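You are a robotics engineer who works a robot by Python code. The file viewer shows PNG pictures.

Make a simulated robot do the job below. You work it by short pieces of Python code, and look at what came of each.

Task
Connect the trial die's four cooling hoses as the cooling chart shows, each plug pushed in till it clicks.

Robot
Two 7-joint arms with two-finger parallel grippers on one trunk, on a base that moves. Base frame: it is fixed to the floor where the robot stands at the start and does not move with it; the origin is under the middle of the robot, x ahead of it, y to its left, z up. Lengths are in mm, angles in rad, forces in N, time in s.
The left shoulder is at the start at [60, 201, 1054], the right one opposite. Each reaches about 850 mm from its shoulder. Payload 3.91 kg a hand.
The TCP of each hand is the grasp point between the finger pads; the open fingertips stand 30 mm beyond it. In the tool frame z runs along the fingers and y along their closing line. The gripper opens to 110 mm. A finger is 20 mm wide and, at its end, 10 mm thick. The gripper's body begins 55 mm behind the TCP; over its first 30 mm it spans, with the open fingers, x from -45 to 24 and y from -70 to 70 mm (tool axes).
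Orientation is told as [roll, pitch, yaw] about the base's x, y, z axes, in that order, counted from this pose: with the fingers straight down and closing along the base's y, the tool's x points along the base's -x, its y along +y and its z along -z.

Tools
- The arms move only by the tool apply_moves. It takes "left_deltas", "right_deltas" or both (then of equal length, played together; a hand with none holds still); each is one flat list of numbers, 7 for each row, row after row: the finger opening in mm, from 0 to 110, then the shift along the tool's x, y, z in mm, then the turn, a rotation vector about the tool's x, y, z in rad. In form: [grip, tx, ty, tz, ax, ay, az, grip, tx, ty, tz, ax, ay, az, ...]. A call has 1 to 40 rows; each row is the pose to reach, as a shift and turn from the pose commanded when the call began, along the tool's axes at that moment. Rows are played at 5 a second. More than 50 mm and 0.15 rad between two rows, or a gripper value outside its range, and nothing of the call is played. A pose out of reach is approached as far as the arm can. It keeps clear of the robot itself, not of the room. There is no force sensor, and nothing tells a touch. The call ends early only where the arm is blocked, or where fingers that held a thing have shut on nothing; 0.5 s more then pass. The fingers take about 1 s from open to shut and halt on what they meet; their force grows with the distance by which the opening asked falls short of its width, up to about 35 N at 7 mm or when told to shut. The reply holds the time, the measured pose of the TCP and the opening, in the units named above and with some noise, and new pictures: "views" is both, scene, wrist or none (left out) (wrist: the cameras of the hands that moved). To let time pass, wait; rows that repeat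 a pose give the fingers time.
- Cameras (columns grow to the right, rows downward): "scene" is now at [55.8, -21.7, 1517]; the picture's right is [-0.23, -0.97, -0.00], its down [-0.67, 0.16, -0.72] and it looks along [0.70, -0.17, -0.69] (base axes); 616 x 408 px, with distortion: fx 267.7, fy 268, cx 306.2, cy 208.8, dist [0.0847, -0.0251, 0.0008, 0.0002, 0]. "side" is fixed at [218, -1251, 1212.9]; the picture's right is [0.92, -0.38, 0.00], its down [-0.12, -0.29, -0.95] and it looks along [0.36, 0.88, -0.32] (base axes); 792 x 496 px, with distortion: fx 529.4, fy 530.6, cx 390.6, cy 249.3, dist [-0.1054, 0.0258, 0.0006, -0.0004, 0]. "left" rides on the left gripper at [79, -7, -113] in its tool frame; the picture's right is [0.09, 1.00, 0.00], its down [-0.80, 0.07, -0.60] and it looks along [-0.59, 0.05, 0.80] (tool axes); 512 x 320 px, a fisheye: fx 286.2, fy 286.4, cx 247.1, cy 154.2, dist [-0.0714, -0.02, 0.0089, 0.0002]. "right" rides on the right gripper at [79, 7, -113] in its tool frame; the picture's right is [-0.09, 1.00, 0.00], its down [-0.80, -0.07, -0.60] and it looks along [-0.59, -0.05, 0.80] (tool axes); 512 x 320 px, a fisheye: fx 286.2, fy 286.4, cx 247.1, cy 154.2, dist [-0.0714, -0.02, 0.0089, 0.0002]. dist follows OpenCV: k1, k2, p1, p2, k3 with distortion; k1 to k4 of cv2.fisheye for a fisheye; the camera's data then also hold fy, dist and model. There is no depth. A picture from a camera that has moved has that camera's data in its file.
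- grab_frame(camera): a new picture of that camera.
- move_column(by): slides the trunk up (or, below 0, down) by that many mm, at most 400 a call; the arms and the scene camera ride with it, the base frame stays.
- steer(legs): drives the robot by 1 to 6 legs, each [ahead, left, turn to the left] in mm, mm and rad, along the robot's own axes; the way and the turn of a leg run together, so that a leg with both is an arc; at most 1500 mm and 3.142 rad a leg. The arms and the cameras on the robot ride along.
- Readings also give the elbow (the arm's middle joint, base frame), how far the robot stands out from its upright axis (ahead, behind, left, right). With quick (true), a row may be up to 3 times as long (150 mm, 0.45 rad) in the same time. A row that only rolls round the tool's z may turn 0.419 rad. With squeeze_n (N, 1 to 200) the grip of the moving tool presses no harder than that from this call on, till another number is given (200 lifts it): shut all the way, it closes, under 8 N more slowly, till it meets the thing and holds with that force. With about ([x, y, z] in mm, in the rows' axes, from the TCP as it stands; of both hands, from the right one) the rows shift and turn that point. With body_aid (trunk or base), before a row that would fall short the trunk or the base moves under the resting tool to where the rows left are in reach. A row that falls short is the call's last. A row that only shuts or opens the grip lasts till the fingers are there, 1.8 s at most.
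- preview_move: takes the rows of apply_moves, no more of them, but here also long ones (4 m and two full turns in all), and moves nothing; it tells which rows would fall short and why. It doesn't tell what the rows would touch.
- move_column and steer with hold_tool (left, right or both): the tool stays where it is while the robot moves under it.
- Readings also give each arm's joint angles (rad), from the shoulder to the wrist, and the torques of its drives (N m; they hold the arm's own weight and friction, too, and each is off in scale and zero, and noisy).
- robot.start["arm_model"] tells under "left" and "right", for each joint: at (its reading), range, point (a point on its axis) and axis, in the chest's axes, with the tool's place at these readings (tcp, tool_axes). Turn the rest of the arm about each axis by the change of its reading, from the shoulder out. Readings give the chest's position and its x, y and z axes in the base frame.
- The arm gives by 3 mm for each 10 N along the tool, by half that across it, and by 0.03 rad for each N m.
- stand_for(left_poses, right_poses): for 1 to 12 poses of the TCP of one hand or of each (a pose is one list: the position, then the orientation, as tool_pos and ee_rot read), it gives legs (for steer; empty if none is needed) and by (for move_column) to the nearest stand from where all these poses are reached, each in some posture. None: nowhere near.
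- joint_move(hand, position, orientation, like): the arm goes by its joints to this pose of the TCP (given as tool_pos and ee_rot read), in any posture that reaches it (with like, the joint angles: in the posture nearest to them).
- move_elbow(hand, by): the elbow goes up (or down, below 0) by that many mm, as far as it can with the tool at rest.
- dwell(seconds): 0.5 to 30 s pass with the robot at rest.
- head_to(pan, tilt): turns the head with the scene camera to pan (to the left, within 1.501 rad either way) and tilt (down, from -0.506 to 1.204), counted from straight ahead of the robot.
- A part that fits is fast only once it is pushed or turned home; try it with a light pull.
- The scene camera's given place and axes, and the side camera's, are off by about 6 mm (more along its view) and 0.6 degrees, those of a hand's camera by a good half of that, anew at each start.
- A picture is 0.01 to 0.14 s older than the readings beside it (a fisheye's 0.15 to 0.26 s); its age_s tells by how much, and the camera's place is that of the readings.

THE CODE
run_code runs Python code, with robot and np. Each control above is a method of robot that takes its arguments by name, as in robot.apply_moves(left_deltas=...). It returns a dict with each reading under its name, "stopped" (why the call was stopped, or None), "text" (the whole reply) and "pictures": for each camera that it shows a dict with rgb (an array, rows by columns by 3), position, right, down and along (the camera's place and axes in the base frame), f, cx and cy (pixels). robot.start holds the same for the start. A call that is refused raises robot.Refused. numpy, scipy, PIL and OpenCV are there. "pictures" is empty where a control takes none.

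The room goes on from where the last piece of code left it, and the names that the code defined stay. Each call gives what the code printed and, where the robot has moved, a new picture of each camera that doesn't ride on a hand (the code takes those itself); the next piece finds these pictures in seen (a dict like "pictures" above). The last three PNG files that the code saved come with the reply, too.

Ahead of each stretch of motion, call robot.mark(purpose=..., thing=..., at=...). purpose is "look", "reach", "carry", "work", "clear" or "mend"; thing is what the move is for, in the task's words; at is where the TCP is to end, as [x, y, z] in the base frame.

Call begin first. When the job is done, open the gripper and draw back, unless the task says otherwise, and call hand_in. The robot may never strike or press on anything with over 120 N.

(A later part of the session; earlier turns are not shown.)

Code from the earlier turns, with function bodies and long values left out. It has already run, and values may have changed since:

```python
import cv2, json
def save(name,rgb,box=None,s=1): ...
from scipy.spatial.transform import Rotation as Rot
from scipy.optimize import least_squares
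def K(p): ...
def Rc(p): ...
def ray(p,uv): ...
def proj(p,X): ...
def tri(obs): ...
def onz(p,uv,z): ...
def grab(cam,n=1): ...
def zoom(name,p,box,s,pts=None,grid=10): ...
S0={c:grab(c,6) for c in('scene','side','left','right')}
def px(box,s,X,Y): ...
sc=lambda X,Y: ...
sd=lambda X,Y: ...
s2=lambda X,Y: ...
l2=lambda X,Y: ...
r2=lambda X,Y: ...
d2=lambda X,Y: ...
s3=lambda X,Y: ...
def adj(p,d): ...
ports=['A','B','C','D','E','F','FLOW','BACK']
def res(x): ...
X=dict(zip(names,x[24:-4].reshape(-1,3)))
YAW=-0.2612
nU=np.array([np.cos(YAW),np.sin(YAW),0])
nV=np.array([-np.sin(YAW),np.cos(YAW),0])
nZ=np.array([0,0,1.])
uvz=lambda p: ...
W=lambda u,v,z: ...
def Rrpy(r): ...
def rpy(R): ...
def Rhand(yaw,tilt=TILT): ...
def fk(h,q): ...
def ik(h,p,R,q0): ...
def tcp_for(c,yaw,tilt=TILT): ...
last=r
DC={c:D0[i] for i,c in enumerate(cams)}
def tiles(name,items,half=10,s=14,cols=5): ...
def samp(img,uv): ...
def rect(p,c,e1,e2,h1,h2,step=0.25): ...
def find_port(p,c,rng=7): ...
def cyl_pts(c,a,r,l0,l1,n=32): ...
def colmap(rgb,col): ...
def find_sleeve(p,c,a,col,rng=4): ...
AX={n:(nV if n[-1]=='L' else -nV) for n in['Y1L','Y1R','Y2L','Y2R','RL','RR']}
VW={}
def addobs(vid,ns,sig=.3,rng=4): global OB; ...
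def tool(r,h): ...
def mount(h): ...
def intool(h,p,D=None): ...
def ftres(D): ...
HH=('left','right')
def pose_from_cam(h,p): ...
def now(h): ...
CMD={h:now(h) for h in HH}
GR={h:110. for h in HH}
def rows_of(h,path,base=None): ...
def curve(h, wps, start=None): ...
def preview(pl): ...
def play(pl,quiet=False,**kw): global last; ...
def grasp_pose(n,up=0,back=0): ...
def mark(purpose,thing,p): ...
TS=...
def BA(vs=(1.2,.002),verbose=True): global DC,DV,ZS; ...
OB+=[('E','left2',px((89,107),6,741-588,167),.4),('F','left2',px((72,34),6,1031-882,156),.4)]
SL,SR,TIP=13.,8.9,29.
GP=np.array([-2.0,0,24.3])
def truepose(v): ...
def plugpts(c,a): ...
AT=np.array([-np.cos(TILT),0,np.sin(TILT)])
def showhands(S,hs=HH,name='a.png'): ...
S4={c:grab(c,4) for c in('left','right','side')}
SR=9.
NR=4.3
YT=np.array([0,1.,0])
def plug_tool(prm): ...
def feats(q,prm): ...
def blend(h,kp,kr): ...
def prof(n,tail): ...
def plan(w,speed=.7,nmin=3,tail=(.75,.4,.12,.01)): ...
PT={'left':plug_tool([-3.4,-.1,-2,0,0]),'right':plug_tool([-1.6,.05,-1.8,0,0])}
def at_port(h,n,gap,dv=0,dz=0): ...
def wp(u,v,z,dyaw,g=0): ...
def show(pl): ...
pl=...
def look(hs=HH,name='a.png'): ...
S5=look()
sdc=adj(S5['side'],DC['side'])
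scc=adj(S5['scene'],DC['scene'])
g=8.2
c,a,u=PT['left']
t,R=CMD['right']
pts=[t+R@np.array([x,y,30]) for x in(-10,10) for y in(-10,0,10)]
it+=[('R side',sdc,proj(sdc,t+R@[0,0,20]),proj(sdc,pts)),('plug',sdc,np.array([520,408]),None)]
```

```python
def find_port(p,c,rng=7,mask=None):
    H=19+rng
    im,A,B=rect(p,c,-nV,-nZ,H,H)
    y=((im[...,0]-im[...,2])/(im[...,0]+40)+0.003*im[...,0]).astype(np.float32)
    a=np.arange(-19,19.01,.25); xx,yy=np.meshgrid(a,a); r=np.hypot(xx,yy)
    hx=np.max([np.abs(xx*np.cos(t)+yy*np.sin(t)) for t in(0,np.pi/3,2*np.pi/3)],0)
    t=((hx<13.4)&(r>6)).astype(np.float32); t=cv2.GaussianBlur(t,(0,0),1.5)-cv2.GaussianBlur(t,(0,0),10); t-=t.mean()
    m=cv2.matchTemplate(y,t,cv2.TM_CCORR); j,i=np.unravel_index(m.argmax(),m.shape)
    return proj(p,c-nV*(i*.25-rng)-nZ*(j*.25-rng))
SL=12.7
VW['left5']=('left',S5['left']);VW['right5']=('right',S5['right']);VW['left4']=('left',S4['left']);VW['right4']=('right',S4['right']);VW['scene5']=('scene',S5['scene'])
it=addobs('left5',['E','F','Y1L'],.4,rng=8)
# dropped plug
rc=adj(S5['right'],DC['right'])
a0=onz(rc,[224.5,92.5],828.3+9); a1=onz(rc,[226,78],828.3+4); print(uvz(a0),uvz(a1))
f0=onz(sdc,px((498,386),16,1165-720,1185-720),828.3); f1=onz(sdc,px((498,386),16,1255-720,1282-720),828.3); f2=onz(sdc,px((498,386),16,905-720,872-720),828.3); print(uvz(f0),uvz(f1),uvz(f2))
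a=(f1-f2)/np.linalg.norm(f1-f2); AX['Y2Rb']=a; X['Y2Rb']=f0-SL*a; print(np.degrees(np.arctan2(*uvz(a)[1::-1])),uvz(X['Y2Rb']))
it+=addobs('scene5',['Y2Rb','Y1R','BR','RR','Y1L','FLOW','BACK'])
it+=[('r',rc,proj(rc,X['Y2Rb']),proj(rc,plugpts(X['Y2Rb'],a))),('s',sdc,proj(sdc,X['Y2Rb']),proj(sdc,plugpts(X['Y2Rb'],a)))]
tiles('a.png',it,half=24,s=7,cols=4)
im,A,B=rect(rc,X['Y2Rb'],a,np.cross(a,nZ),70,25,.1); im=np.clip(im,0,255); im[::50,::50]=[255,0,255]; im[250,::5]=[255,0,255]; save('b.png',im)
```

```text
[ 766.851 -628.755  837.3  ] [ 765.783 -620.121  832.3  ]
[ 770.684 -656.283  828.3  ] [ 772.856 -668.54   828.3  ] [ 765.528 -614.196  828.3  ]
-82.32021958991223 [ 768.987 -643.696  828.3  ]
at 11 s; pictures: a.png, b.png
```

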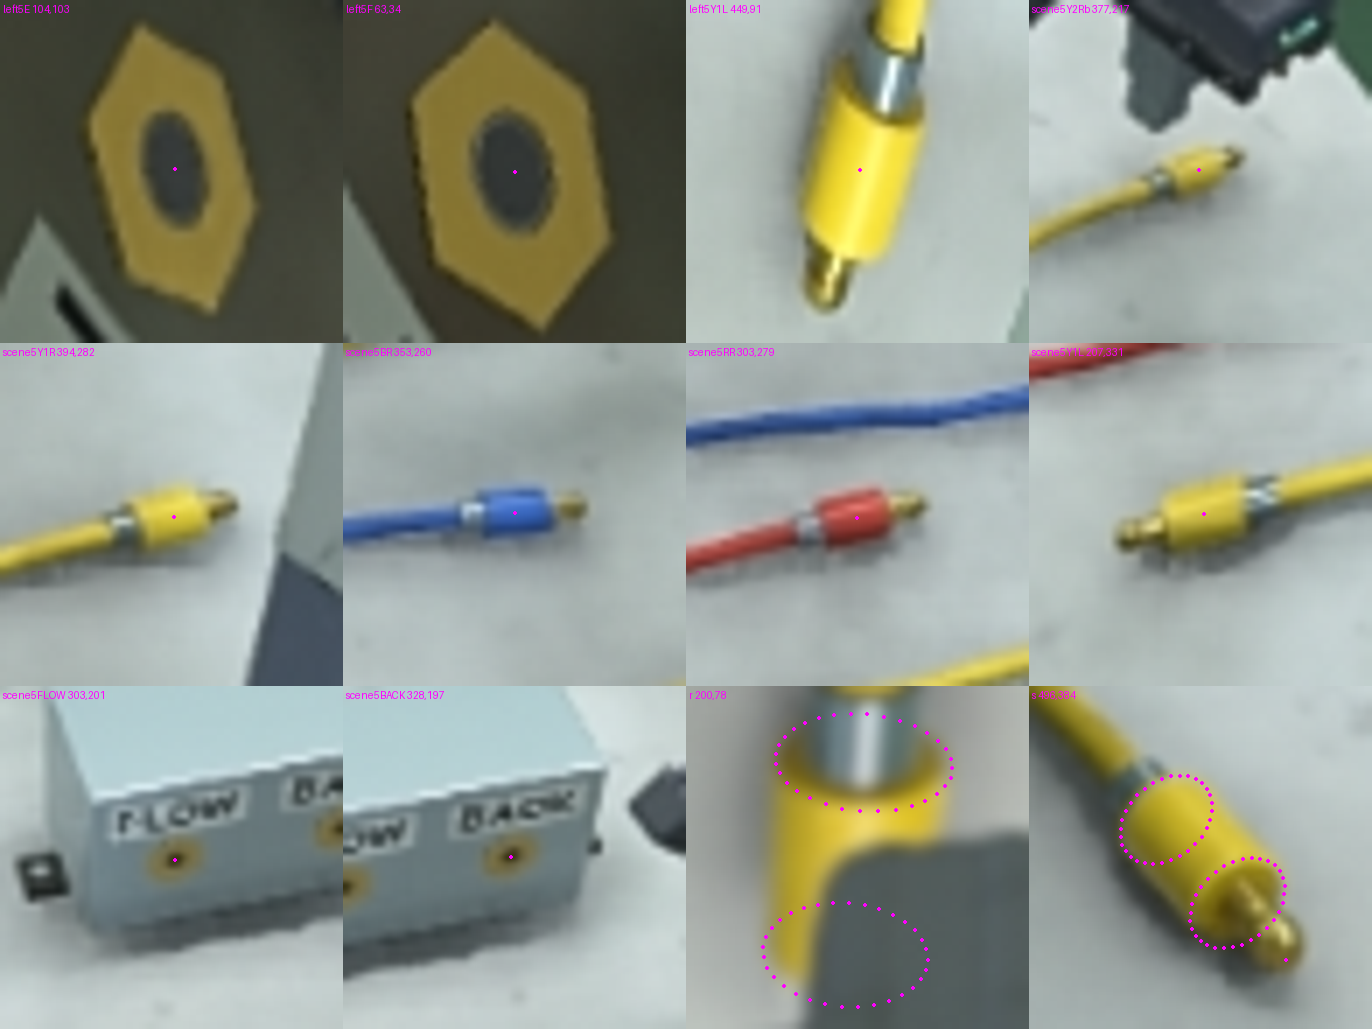

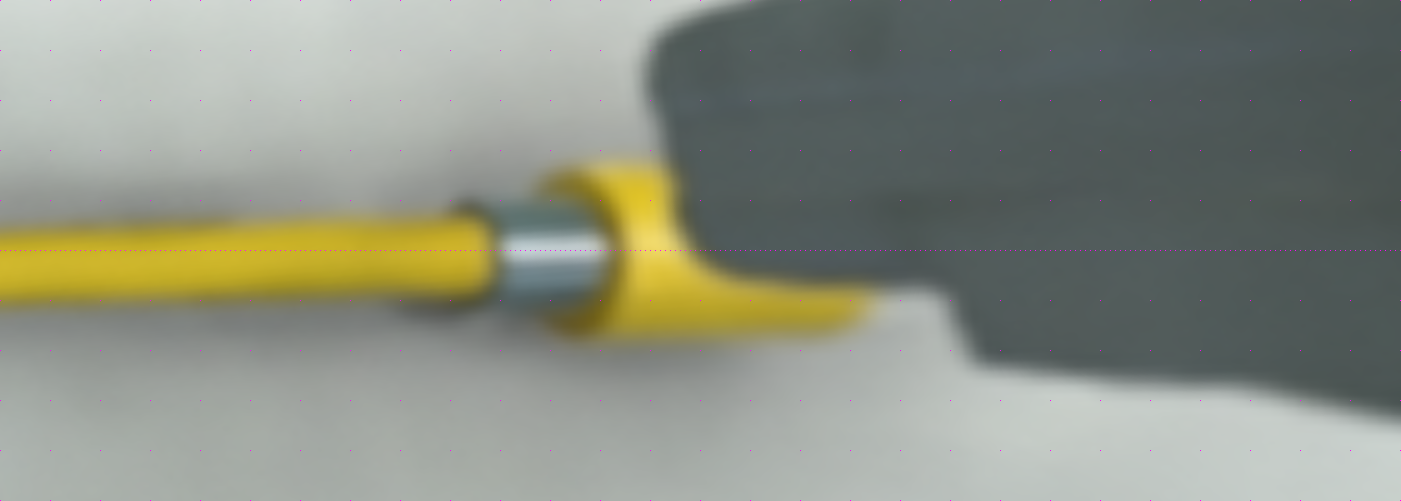

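```python
OB+=[('Y2Rb','right5',proj(rc,X['Y2Rb'])+[0,-1.2],.5),('Y2Rb','side0',proj(sdc,X['Y2Rb'])+[.3,-.2],.4)]
for h,n in(('left','Y2L'),('right','Y2R')): OB.append((n,h+'4',proj(intool(h,S4[h]),PT[h][0]),.7))
TS+=[('left4',[9.8,8.2,30],px((401,235),10,333,436)),('right4',[-9.8,-8.1,30],px((492,380),10,320,492)),('left5',[9.8,8.2,30],px((418,222),16,290,481)),('left5',[9.8,-8.2,30],px((418,222),16,422,494)),('right5',[-9.8,0,30],px((497,335),16,460,542))]
BA()
sdc=adj(S0['side'],DC['side'])
tiles('a.png',[(n,sdc,proj(sdc,X[n]),proj(sdc,plugpts(X[n],AX[n]))) for n in AX if n!='Y2Rb'],half=16,s=11,cols=4)
```

```text
cost 67.75270175762125 398 z [828.862 863.426 819.737] [0.62  0.701 1.406]
scene [-0.042 -2.725  0.085] [-7.142  3.429  4.318]
side [3.687 1.573 1.356] [0.348 8.167 1.185]
left [-1.803  0.189 -2.078] [-2.08   3.248 -6.838]
right [ 3.378 -0.122  3.169] [-5.5    8.047 -2.809]
   left1 [-1.006  0.779  0.68 ] [-0.131 -0.128  1.434]
   right1 [-1.597  2.09   0.812] [-0.019  1.208 -0.876]
   left2 [ 0.458 -3.059 -0.026] [ 0.871 -0.262  0.431]
   right2 [ 0.429  0.89  -0.234] [ 0.706 -0.184  0.223]
   scene2 [-0.276  0.32   0.401] [-0.314 -0.162  0.068]
   left5 [-0.923  0.006 -0.986] [ 0.621  3.99  -3.096]
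   right5 [ 0.081 -0.9   -0.24 ] [-0.435  0.116  0.028]
   left4 [-0.017  0.446 -0.486] [-0.032 -0.019 -0.061]
   right4 [ 0.193 -0.795  1.089] [-0.476  0.007  0.056]
   scene5 [-0.118  0.123  0.034] [-0.224 -0.347  0.6  ]
A [863.1  63.1 863.5]; B [863.1   3.3 863.5]; BACK [ 862.6 -507.4  863.4]; BL [757.2 247.2 828.8]; BR [ 646.  -503.5  828.8]; C [863.  -56.6 863.4]; D [ 863.  -116.4  863.4]; E [ 863.  -176.2  863.4]; F [ 862.9 -236.1  863.4]; FLOW [ 862.9 -423.3  863.4]; RL [629.1 275.6 828.9]; RR [ 624.2 -347.9  828.9]; Y1L [561.9 -95.1 828.9]; Y1R [ 560.7 -579.2  829. ]; Y2L [ 770.3 -183.6  828.6]; Y2R [ 769.3 -667.2  828.9]; Y2Rb [ 769.1 -643.2  828.9]; dBFR [ 864.6 -283.3  819.7]; dTFR [ 864.6 -283.5  911.1]; tFL [485.6 338.5 819.8]; tFR [ 485.7 -748.1  819.8];
at 11 s; pictures: a.png
```

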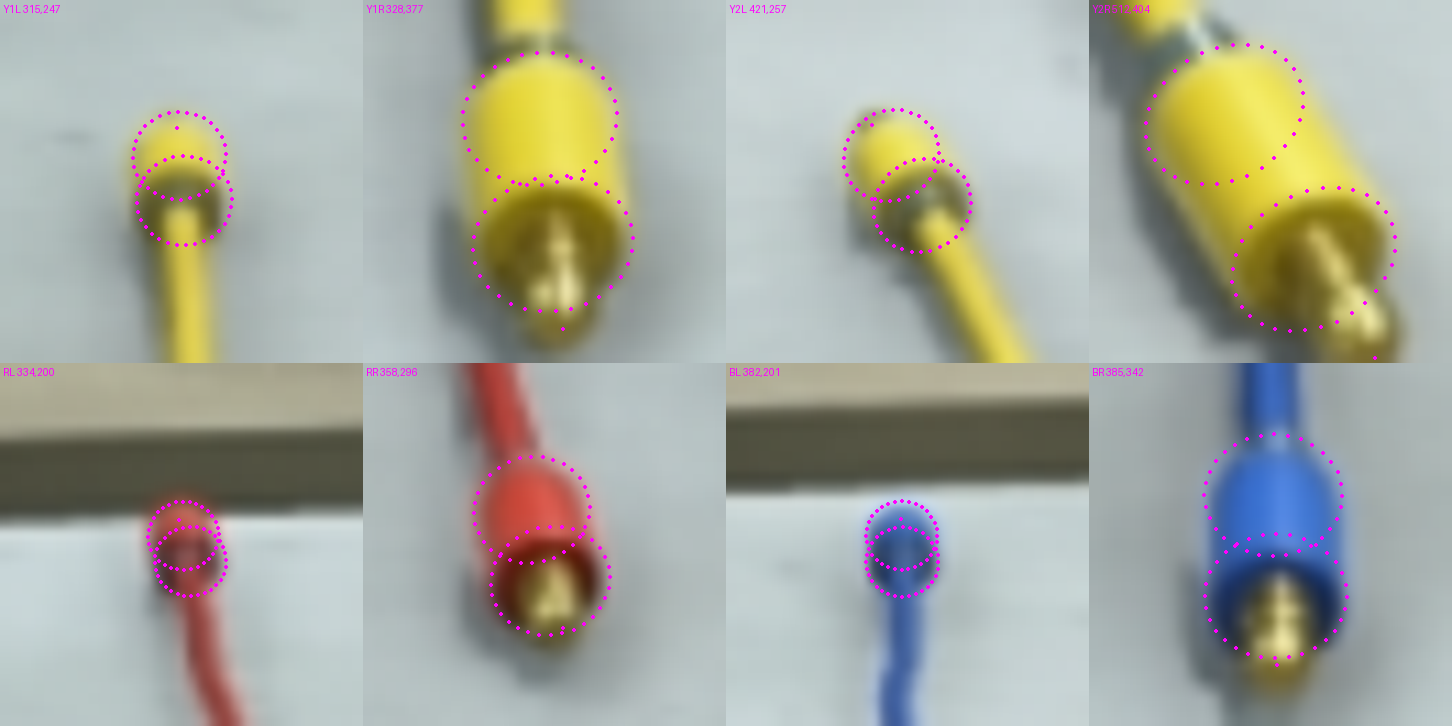

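```python
TL={'left':np.radians(10),'right':np.radians(5)}; GPS={'left':GP.copy(),'right':np.array([-2.,0,22.])}
def axes(h): t=TL[h]; return np.array([-np.cos(t),0,np.sin(t)]),np.array([-np.sin(t),0,-np.cos(t)])
def plug_tool(h,prm):
    AT,UT=axes(h); ax,lat,up,pitch,yw=prm; a=AT*np.cos(pitch)+UT*np.sin(pitch); u=UT*np.cos(pitch)-AT*np.sin(pitch); a=a+yw*YT
    return GPS[h]+ax*AT+lat*YT+up*UT,a/np.linalg.norm(a),u
PT['left']=plug_tool('left',[-4.2,-.15,-1,0,0]); PT['right']=plug_tool('right',[0]*5)
def grasp_pose(h,n,up=0,back=0):
    a=AX[n]; R=Rhand(np.arctan2(a[1],a[0]),TL[h]); return X[n]-R@GPS[h]+up*nZ-back*a,R
def at_port(h,n,gap,dv=0,dz=0):
    R=Rhand(YAW,TL[h]); c,a,u=PT[h]; return X[n]-gap*nU+dv*nV+dz*nZ-R@(c+TIP*a),R
def wp(h,u,v,z,dyaw,g=0): return W(u,v,z),Rhand(YAW+np.radians(dyaw),TL[h]),g
def showhands(S,hs=HH,name='a.png',half=30):
    ims=[];it=[];sdc=adj(S['side'],DC['side'])
    for h in hs:
        q=intool(h,S[h]); c,a,u=PT[h]; ims.append(np.array(zoom(None,q,(180,65,310,195),5.6,pts=proj(q,plugpts(c,a)),grid=10)))
        t,R=pose_from_cam(h,S[h]); g=last[h+'_finger_gap']/2
        it.append((h,sdc,proj(sdc,t+R@[0,0,20]),proj(sdc,[t+R@np.array([x,y,30]) for x in(-10,10) for y in(-g,g)])))
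    save(name,np.hstack(ims)); tiles('b.png',it,half=half,s=10,cols=len(hs))
blend('right',0,0)
p1,R1=grasp_pose('right','Y2Rb')
pl=plan({'right':[(*grasp_pose('right','Y2Rb',28,4),36),(p1,R1,36)]},speed=.17,tail=(.6,.3,.05))
pl['right']=[(36,p,R) for g,p,R in pl['right']]
show(pl)
mark('mend','dropped plug of the first yellow cooling hose',p1)
r=play(pl)
S6={c:grab(c,4) for c in('right','side')}; showhands(S6,['right'])
```

```text
r [ 772. -614.  903.] -72 g36  
r [ 771. -618.  902.] -74 g36  
r [ 770. -621.  900.] -76 g36  
r [ 769. -625.  897.] -78 g36  
r [ 769. -628.  894.] -80 g36  
r [ 768. -631.  889.] -81 g36  
r [ 768. -633.  885.] -82 g36  
r [ 768. -635.  879.] -82 g36  
r [ 768. -637.  872.] -82 g36  
r [ 768. -638.  862.] -82 g36  
r [ 768. -639.  855.] -82 g36  
r [ 769. -639.  851.] -82 g36  
r [ 769. -639.  851.] -82 g36  
t 13.4 right at [ 768.8 -638.6  851.6] err [0.3 0.8 0.9] [0.3 4.2 4. ] read-cam [ 0.9 -0.1  0.1] gap 35.9 
   q [0.36, 0.787, -0.122, 1.323, -0.4, 0.871, 1.223] tau [-5.13, -15.96, 1.45, -4.67, -0.19, -0.19, 0.13]
at 13 s; pictures: scene, side, a.png, b.png
```

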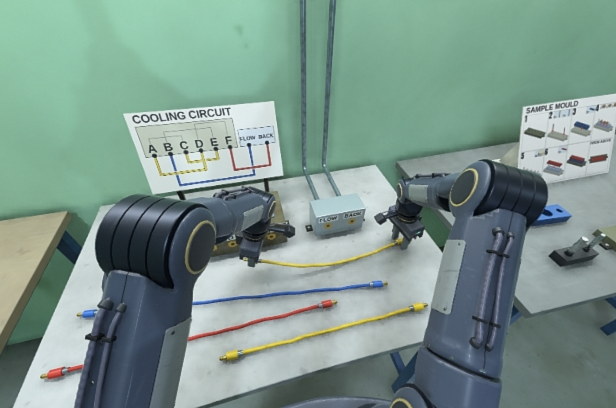

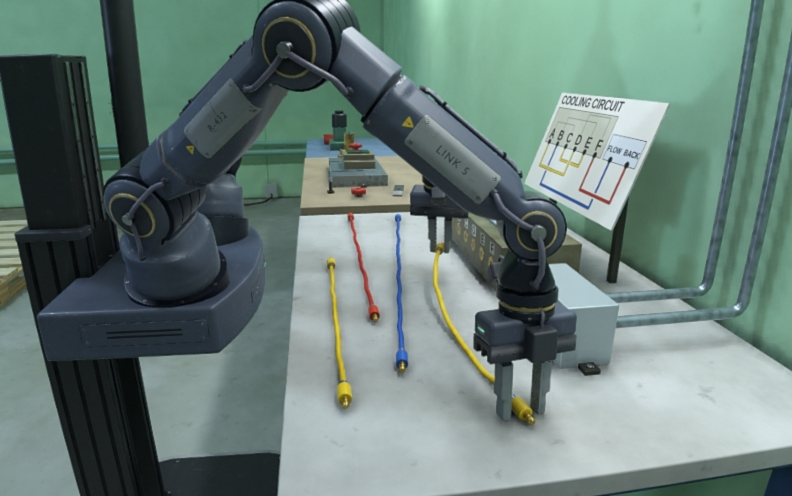

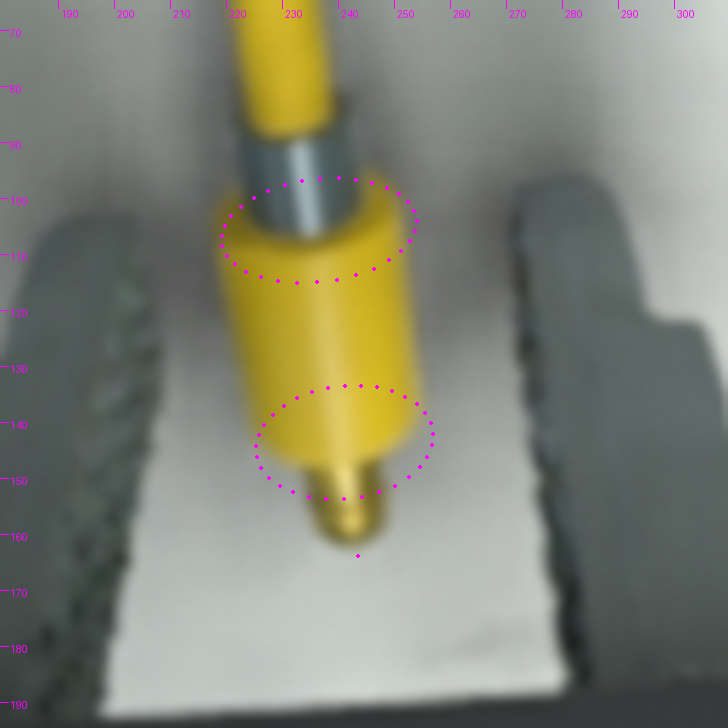

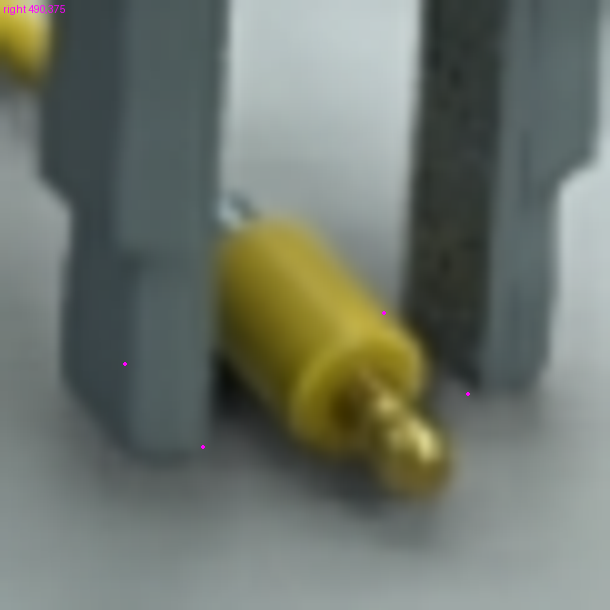

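```python
r=play({'right':[(0,*CMD['right'])]})
S7={c:grab(c,4) for c in('right','side')}; showhands(S7,['right'])
```

```text
t 14.2 right at [ 770.  -640.1  850.6] err [ 1.4 -0.8 -0. ] [-0.1  2.3  3.9] read-cam [-0.6  0.6  0.2] gap 16.4 
   q [0.361, 0.789, -0.122, 1.319, -0.4, 0.873, 1.222] tau [-4.98, -16.1, 1.59, -4.55, -0.12, -0.01, 0.06]
at 14 s; pictures: scene, side, a.png, b.png
```

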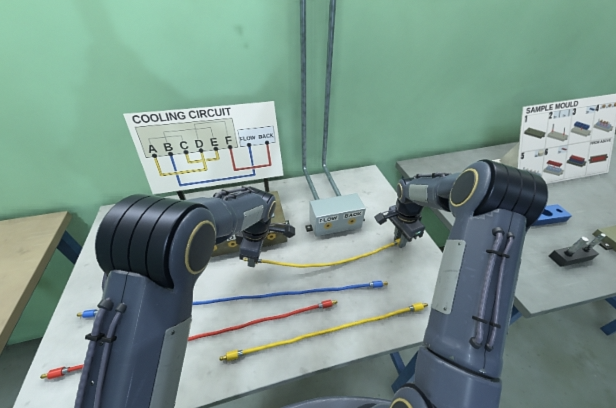

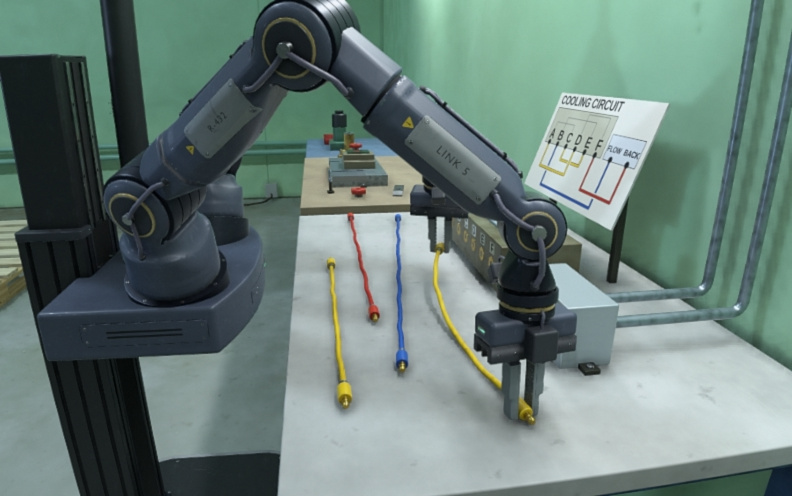

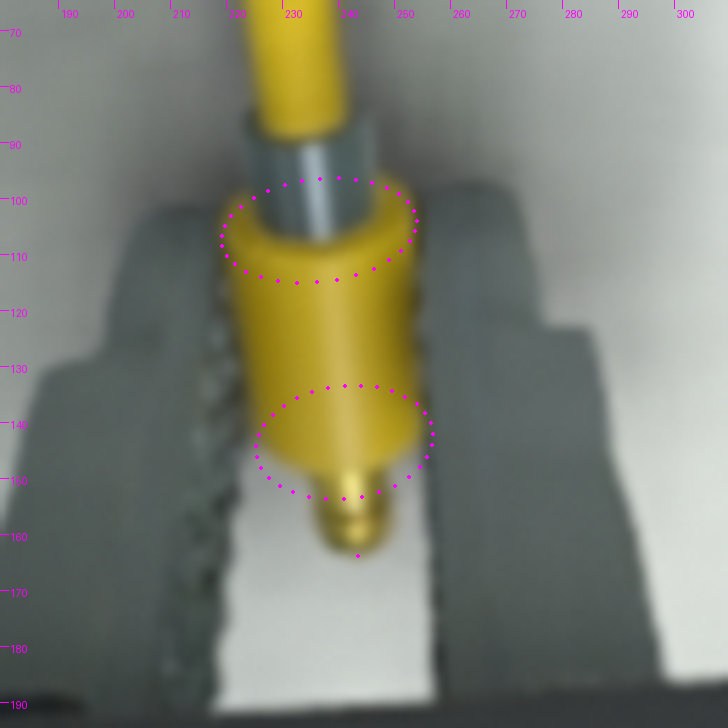

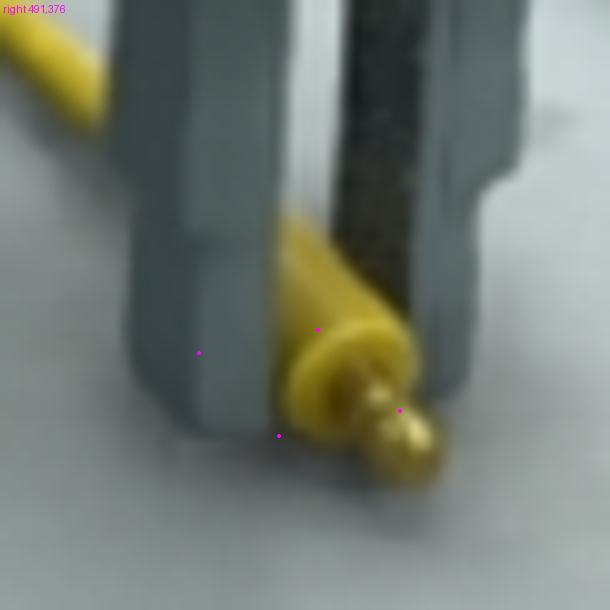

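```python
PT['right']=plug_tool('right',[-1.5,0,-1,0,0])
TAIL=(.7,.35,.1,.012,.002)
pl=plan({'left':[wp('left',797,-120,920,36),(*at_port('left','C',16),0)],
         'right':[wp('right',769,-625,880,-78),wp('right',785,-470,920,-40),wp('right',795,-300,900,-5)]},speed=.45,tail=TAIL)
show(pl)
mark('carry','first yellow cooling hose, plug to port C',pl['left'][-1][1])
r=play(pl)
S8=look()
```

```text
l [ 778. -172.  906.] 68 g0  r [ 769. -635.  862.] -81 g0  ends 427
l [ 781. -167.  909.] 64 g0  r [ 769. -625.  880.] -78 g0  ends 421
l [ 783. -160.  912.] 60 g0  r [ 770. -609.  890.] -74 g0  ends 414
l [ 786. -153.  915.] 56 g0  r [ 772. -592.  898.] -69 g0  ends 404
l [ 788. -146.  917.] 51 g0  r [ 774. -573.  905.] -64 g0  ends 394
l [ 791. -139.  919.] 47 g0  r [ 776. -553.  910.] -59 g0  ends 382
l [ 793. -132.  919.] 43 g0  r [ 779. -532.  915.] -54 g0  ends 371
l [ 795. -125.  920.] 39 g0  r [ 781. -511.  918.] -49 g0  ends 359
l [ 798. -117.  920.] 35 g0  r [ 783. -489.  920.] -44 g0  ends 347
l [ 800. -110.  919.] 30 g0  r [ 785. -467.  920.] -39 g0  ends 335
l [ 802. -103.  917.] 26 g0  r [ 787. -446.  920.] -35 g0  ends 323
l [805. -95. 914.] 22 g0  r [ 788. -423.  919.] -30 g0  ends 311
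l [807. -88. 911.] 18 g0  r [ 790. -401.  917.] -25 g0  ends 299
l [809. -81. 906.] 13 g0  r [ 791. -377.  915.] -20 g0  ends 286
l [811. -73. 901.] 9 g0  r [ 792. -353.  911.] -15 g0  ends 273
l [814. -65. 896.] 5 g0  r [ 794. -329.  907.] -11 g0  ends 259
l [815. -60. 891.] 2 g0  r [ 794. -312.  903.] -7 g0  ends 250
l [816. -57. 889.] 0 g0  r [ 795. -303.  901.] -6 g0  ends 245
l [816. -57. 888.] 0 g0  r [ 795. -300.  900.] -5 g0  ends 243
l [816. -56. 888.] 0 g0  r [ 795. -300.  900.] -5 g0  ends 243
l [816. -56. 888.] -0 g0  r [ 795. -300.  900.] -5 g0  ends 243
t 19.3 left at [815.6 -55.  888.5] err [-0.5  1.4  0.5] [0.7 0.9 3.8] read-cam [-0.2 -1.2 -1.7] gap 16.5 
   q [-0.223, 0.836, -0.101, 1.504, -0.457, 0.728, 0.468] tau [-5.4, -15.96, 1.49, -3.67, -0.02, -0.11, -0.03]
t 19.3 right at [ 795.6 -299.4  900. ] err [ 0.6  0.6 -0. ] [ 1.7  3.4 -0.9] read-cam [-0.7 -0.8  0.1] gap 16.3 
   q [-0.094, 0.845, 0.202, 1.478, -0.661, 0.937, 0.726] tau [-5.42, -15.06, 3.62, -4.53, -0.03, -0.2, 0.01]
at 19 s; pictures: scene, side, a.png
```

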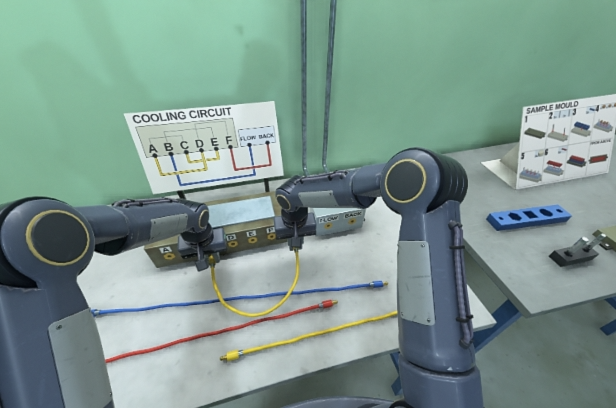

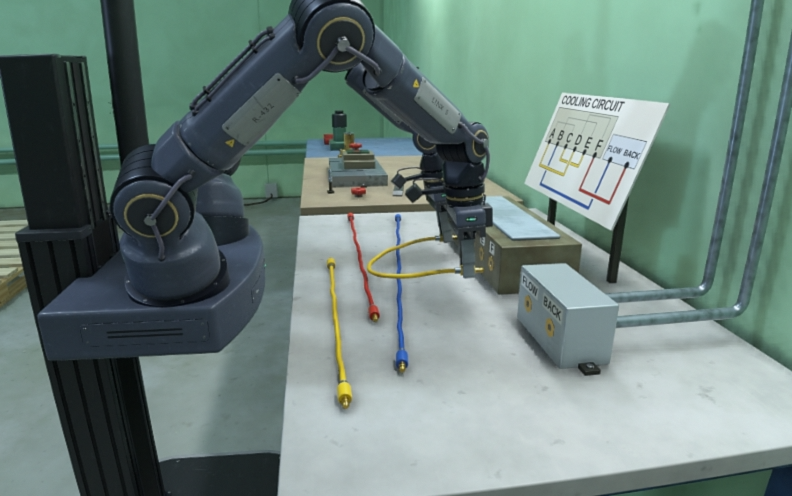

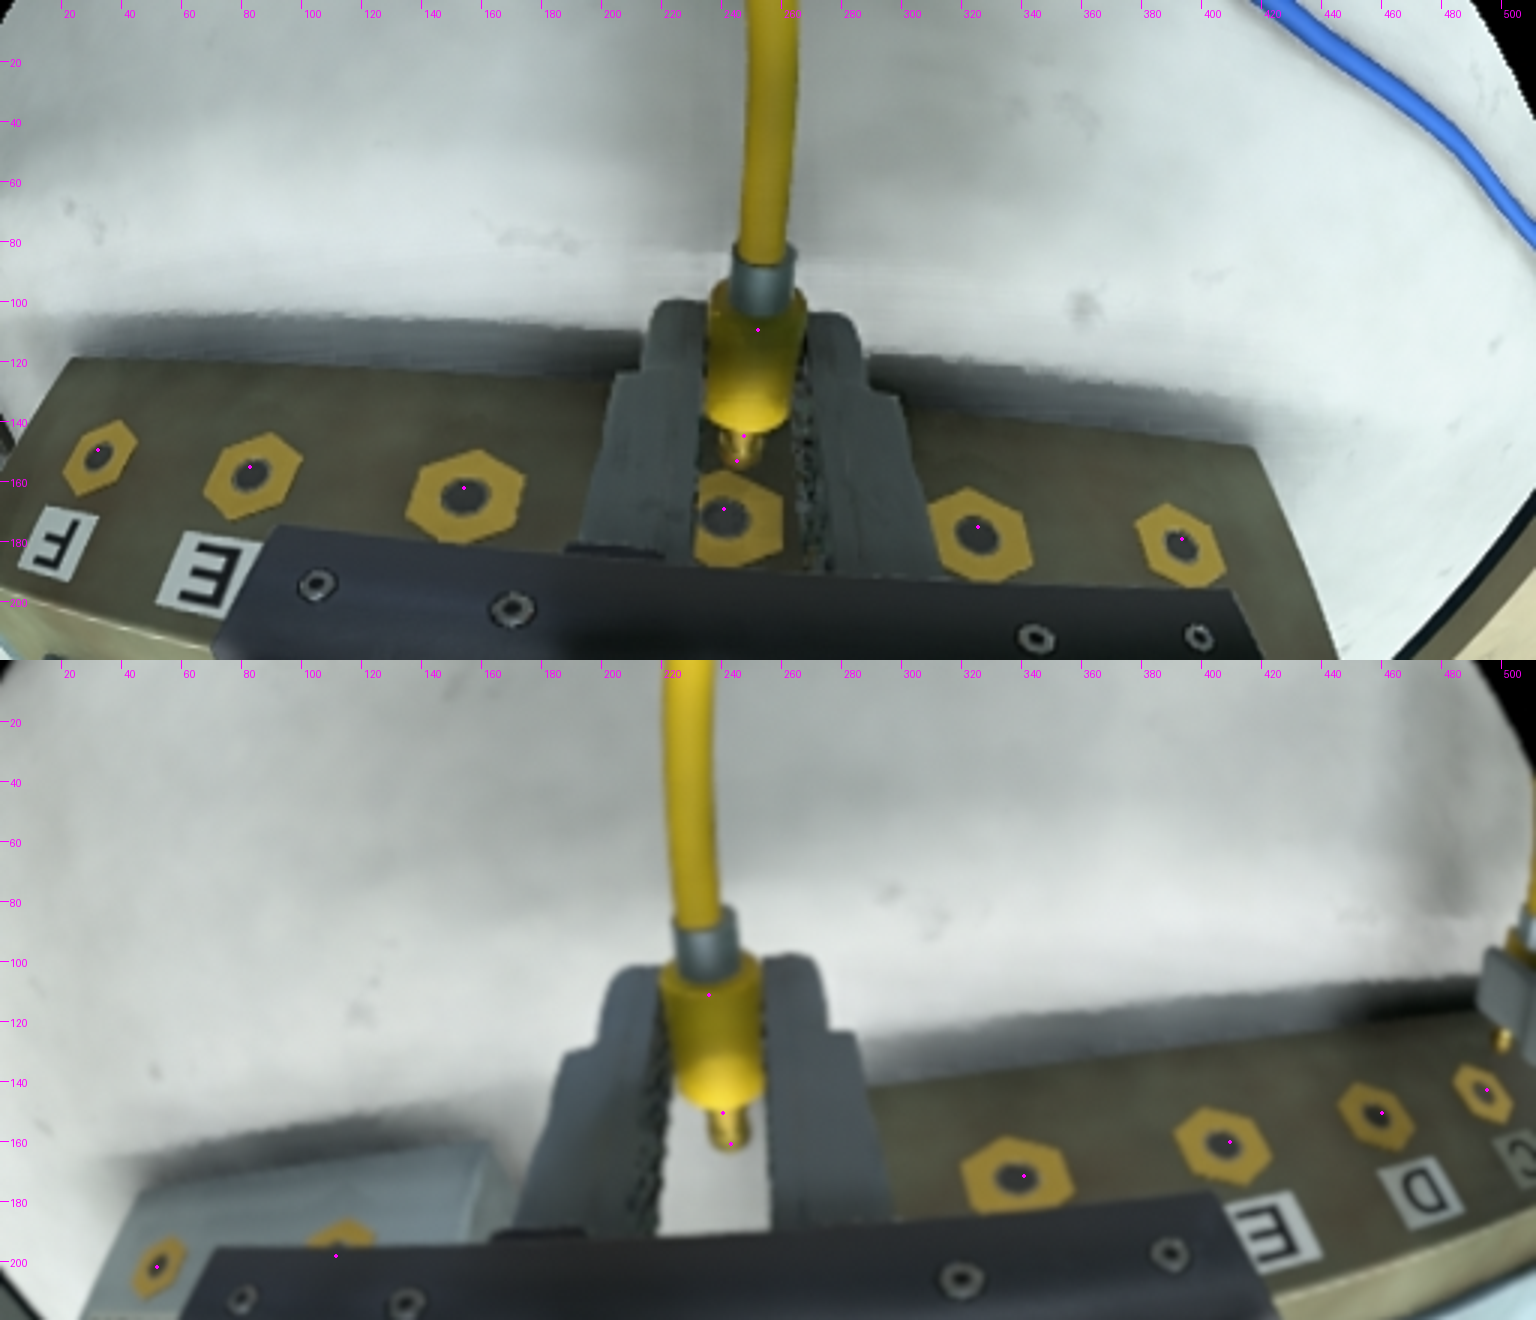

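```python
def find_hole(p,c,rng=6):
    H=9+rng
    im,A,B=rect(p,c,-nV,-nZ,H,H,.2)
    y=((im[...,0]-im[...,2])/(im[...,0]+40)+0.003*im[...,0]).astype(np.float32)
    a=np.arange(-9,9.01,.2); r=np.hypot(*np.meshgrid(a,a))
    t=np.zeros(r.shape,np.float32); i_=(r<5.8);o_=(r>=5.8)&(r<8.2); t[i_]=-1/i_.sum(); t[o_]=1/o_.sum(); t=cv2.GaussianBlur(t,(0,0),2)
    m=cv2.matchTemplate(y,t,cv2.TM_CCORR); j,i=np.unravel_index(m.argmax(),m.shape)
    return proj(p,c-nV*(i*.2-rng)-nZ*(j*.2-rng))
def addholes(vid,h,pic,ns,sig=.3):
    global OB
    VW[vid]=(h,pic); p=adj(pic,DC[h]); OB=[o for o in OB if not(o[1]==vid and o[0] in ns)]; it=[]
    for n in ns:
        uv=find_hole(p,X[n]); OB.append((n,vid,uv,sig)); it.append((vid+n,p,uv,[uv]))
    return it
it=addholes('left8','left',S8['left'],list('ABCDEF'))+addholes('right8','right',S8['right'],list('CDEF')+['BACK'])
BA()
sdc=adj(S8['side'],DC['side']); rc=adj(S8['right'],DC['right']+DV['right8']); lc=adj(S8['left'],DC['left']+DV['left8'])
def plug_world(h,v): t,R=truepose(v); c,a,u=PT[h]; return t+R@c,R@a
c,a=plug_world('left','left8'); print('tip-port',uvz(c+TIP*a-X['C']),uvz(a))
ax_pts=lambda c,a:[c+k*a for k in(-25,-13,13,TIP-NR,TIP)]
it2=[('left nose in right cam',rc,proj(rc,c+10*a)-[12,0],proj(rc,ax_pts(c,a))),('left nose',lc,proj(lc,c+32*a),proj(lc,ax_pts(c,a)+[X['C']])),('left side',sdc,proj(sdc,c),proj(sdc,ax_pts(c,a)))]
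c,a=plug_world('right','right8'); t,R=truepose('right8')
it2.append(('right side',sdc,proj(sdc,c),proj(sdc,ax_pts(c,a)+[t+R@[x,-17,30] for x in(-9.8,9.8)])))
tiles('a.png',it,half=14,s=8,cols=6); tiles('b.png',it2,half=24,s=14,cols=2)
```

```text
cost 73.23327135419663 432 z [828.931 863.443 819.758] [0.581 0.606 1.377]
scene [ 0.161 -2.9    0.055] [-6.924  3.299  4.918]
side [3.383 1.396 1.177] [0.271 8.91  1.541]
left [-1.924  0.067 -2.13 ] [-2.734  3.653 -6.244]
right [ 3.599 -0.247  3.047] [-6.325  6.956 -2.937]
   left2 [ 0.841 -3.28   0.093] [ 0.942 -0.666  0.365]
   right2 [ 0.548  0.775 -0.186] [ 0.649 -0.137  0.237]
   scene2 [-0.262  0.312  0.375] [-0.332 -0.159  0.112]
   left5 [-0.569 -0.183 -0.85 ] [ 0.615  3.406 -3.174]
   right5 [ 0.215 -0.978 -0.21 ] [-0.483  0.169  0.03 ]
   left4 [ 0.35   0.378 -0.471] [ 0.002 -0.172 -0.084]
   right4 [ 0.265 -0.931  1.153] [-0.518  0.047  0.058]
   scene5 [-0.113  0.118  0.016] [-0.249 -0.352  0.587]
   left8 [-1.036 -0.528 -1.06 ] [0.61  0.491 0.48 ]
   right8 [-0.706  1.277  0.591] [-0.075 -0.195 -0.83 ]
A [863.9  63.3 863.5]; B [863.8   3.4 863.5]; BACK [ 862.9 -507.4  863.4]; BL [758.  247.5 828.9]; BR [ 646.2 -503.6  828.9]; C [863.7 -56.6 863.5]; D [ 863.6 -116.5  863.5]; E [ 863.5 -176.5  863.5]; F [ 863.4 -236.4  863.5]; FLOW [ 863.2 -423.5  863.4]; RL [629.8 275.9 829. ]; RR [ 624.5 -347.9  829. ]; Y1L [562.3 -95.  828.9]; Y1R [ 560.8 -579.2  829.1]; Y2L [ 770.8 -183.8  828.7]; Y2R [ 769.4 -667.4  829. ]; Y2Rb [ 769.2 -643.3  829. ]; dBFR [ 865.1 -283.4  819.7]; dTFR [ 865.  -283.7  911.2]; tFL [486.4 338.8 819.8]; tFR [ 485.8 -748.   819.8]; 
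tip-port [-18.294   1.122  -0.671] [ 1.     0.004 -0.002]
at 19 s; pictures: a.png, b.png
```

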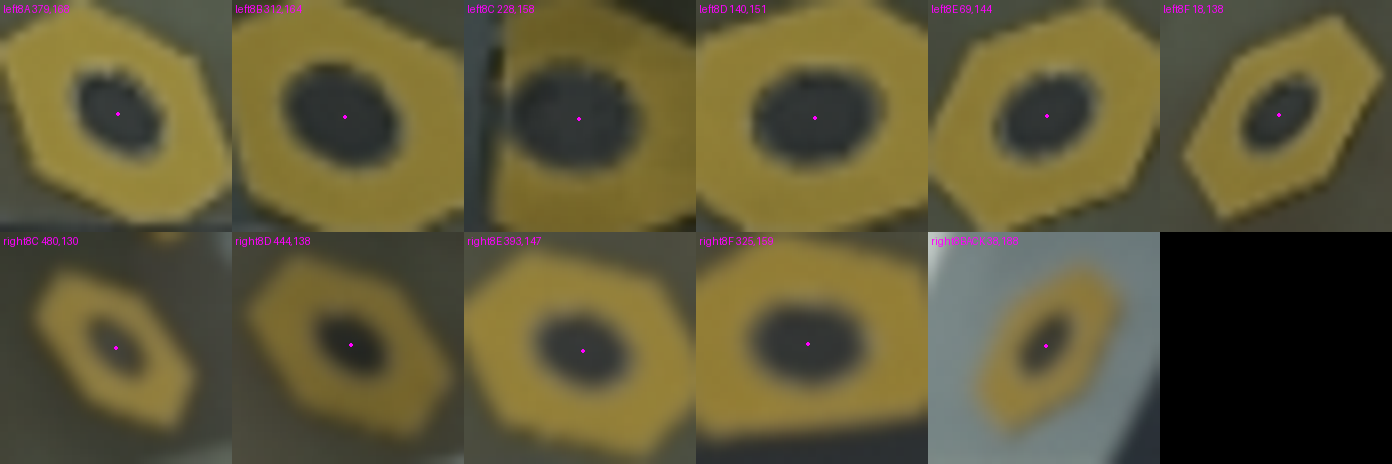

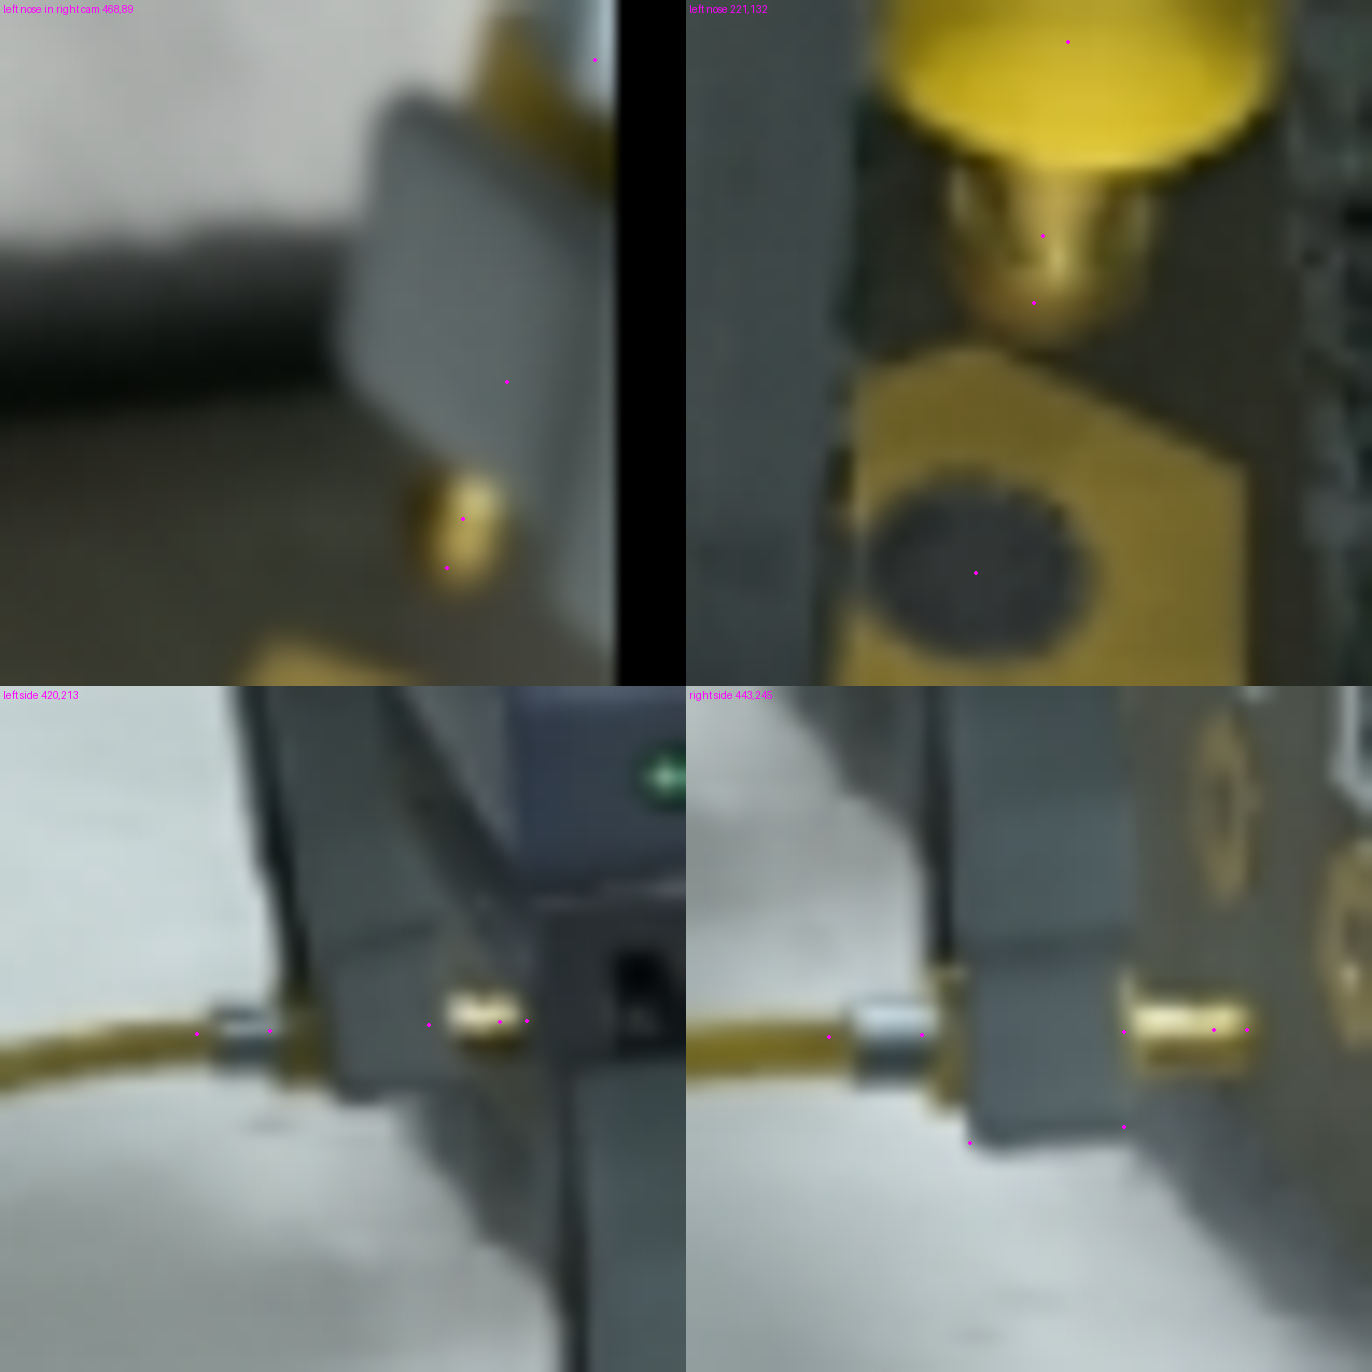

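```python
def line(h,steps,g=None):
    p0,R=CMD[h]; return [(GR[h] if g is None else g,p0+W(*s),R) for s in steps]
def jac(h,q):
    p,R,_=fk(h,q); J=np.zeros((6,7))
    for i in range(7):
        d=np.array(q,float); d[i]+=1e-5; p2,R2,_=fk(h,d); J[:3,i]=(p2-p)/1e-5/1000; J[3:,i]=Rot.from_matrix(R2@R.T).as_rotvec()/1e-5
    return J
def force(h,r1,r0):
    J=jac(h,r1[h+'_joint angles']); dt=np.array(r1[h+'_joint torques'])-np.array(r0[h+'_joint torques'])
    return np.linalg.lstsq(J[:3].T,dt,rcond=None)[0].round(1)
def locate(h,pic,ns,vs=(1.5,.002)):
    p=adj(pic,DC[h]); uv=np.array([find_hole(p,X[n]) for n in ns])
    def f(e): return np.r_[((proj(adj(pic,DC[h]+e),[X[n] for n in ns]).reshape(-1,2)-uv)/.25).ravel(),e[:3]/vs[0],e[3:]/vs[1]]
    s=least_squares(f,np.zeros(6),x_scale=[1,1,1,.001,.001,.001],loss='soft_l1',f_scale=2)
    return pose_from_cam(h,adj(pic,s.x)),adj(pic,DC[h]+s.x),np.abs(s.fun[:-6]).max()*.25
def check(h,n,ns,other=True,name='a.png'):
    o='left' if h=='right' else 'right'
    S={c:grab(c,4) for c in(h,'side',o)}
    (t,R),cam,e=locate(h,S[h],ns); c,a,u=PT[h]; c=t+R@c; a=R@a
    d=uvz(c+TIP*a-X[n]); print(f'{h} tip-{n}',d.round(2),'axis',uvz(a).round(3),'fit',round(e,2))
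    sdc=adj(S['side'],DC['side']); oc=adj(S[o],DC[o]); pts=ax_pts(c,a)+[X[n]]
    ims=[zoom(None,cam,(195,80,305,190),6.4,pts=proj(cam,pts))]
    uv=np.round(proj(sdc,X[n]-12*nU)).astype(int); ims.append(zoom(None,sdc,(uv[0]-22,uv[1]-22,uv[0]+22,uv[1]+22),16,pts=proj(sdc,pts)))
    uv=np.round(proj(oc,X[n]-12*nU)).astype(int)
    if other and 0<uv[0]<512 and 0<uv[1]<220: ims.append(zoom(None,oc,(uv[0]-22,uv[1]-32,uv[0]+22,uv[1]+32),11))
    save(name,np.hstack([np.array(i) for i in ims])); S['d']=d; S['pose']=(t,R); return S
rfree=last
mark('work','first yellow cooling hose, plug into port C',at_port('left','C',-16)[0])
r=play({'left':line('left',[(4,-.8,.8),(11,-1.3,1.2),(18,-1.3,1.2),(23,-1.3,1.2),(24.7,-1.3,1.2),(25,-1.3,1.2)])}); print(force('left',r,rfree))
S9=check('left','C',list('ABDEF'))
```

```text
t 20.6 left at [839.4 -56.2 888.8] err [-1.7  1.5 -0.4] [1.6 2.6 3.6] read-cam [-0.7 -0.9  0.2] gap 16.5 
   q [-0.206, 0.887, -0.086, 1.393, -0.44, 0.787, 0.433] tau [-5.31, -15.54, 1.54, -4.97, -0.18, -0.85, -0.03]
[ 4.7 -0.7 -2.2]
left tip-C [ 2.74 -0.35  1.35] axis [ 1.     0.004 -0.003] fit 0.19
at 21 s; pictures: scene, side, a.png
```

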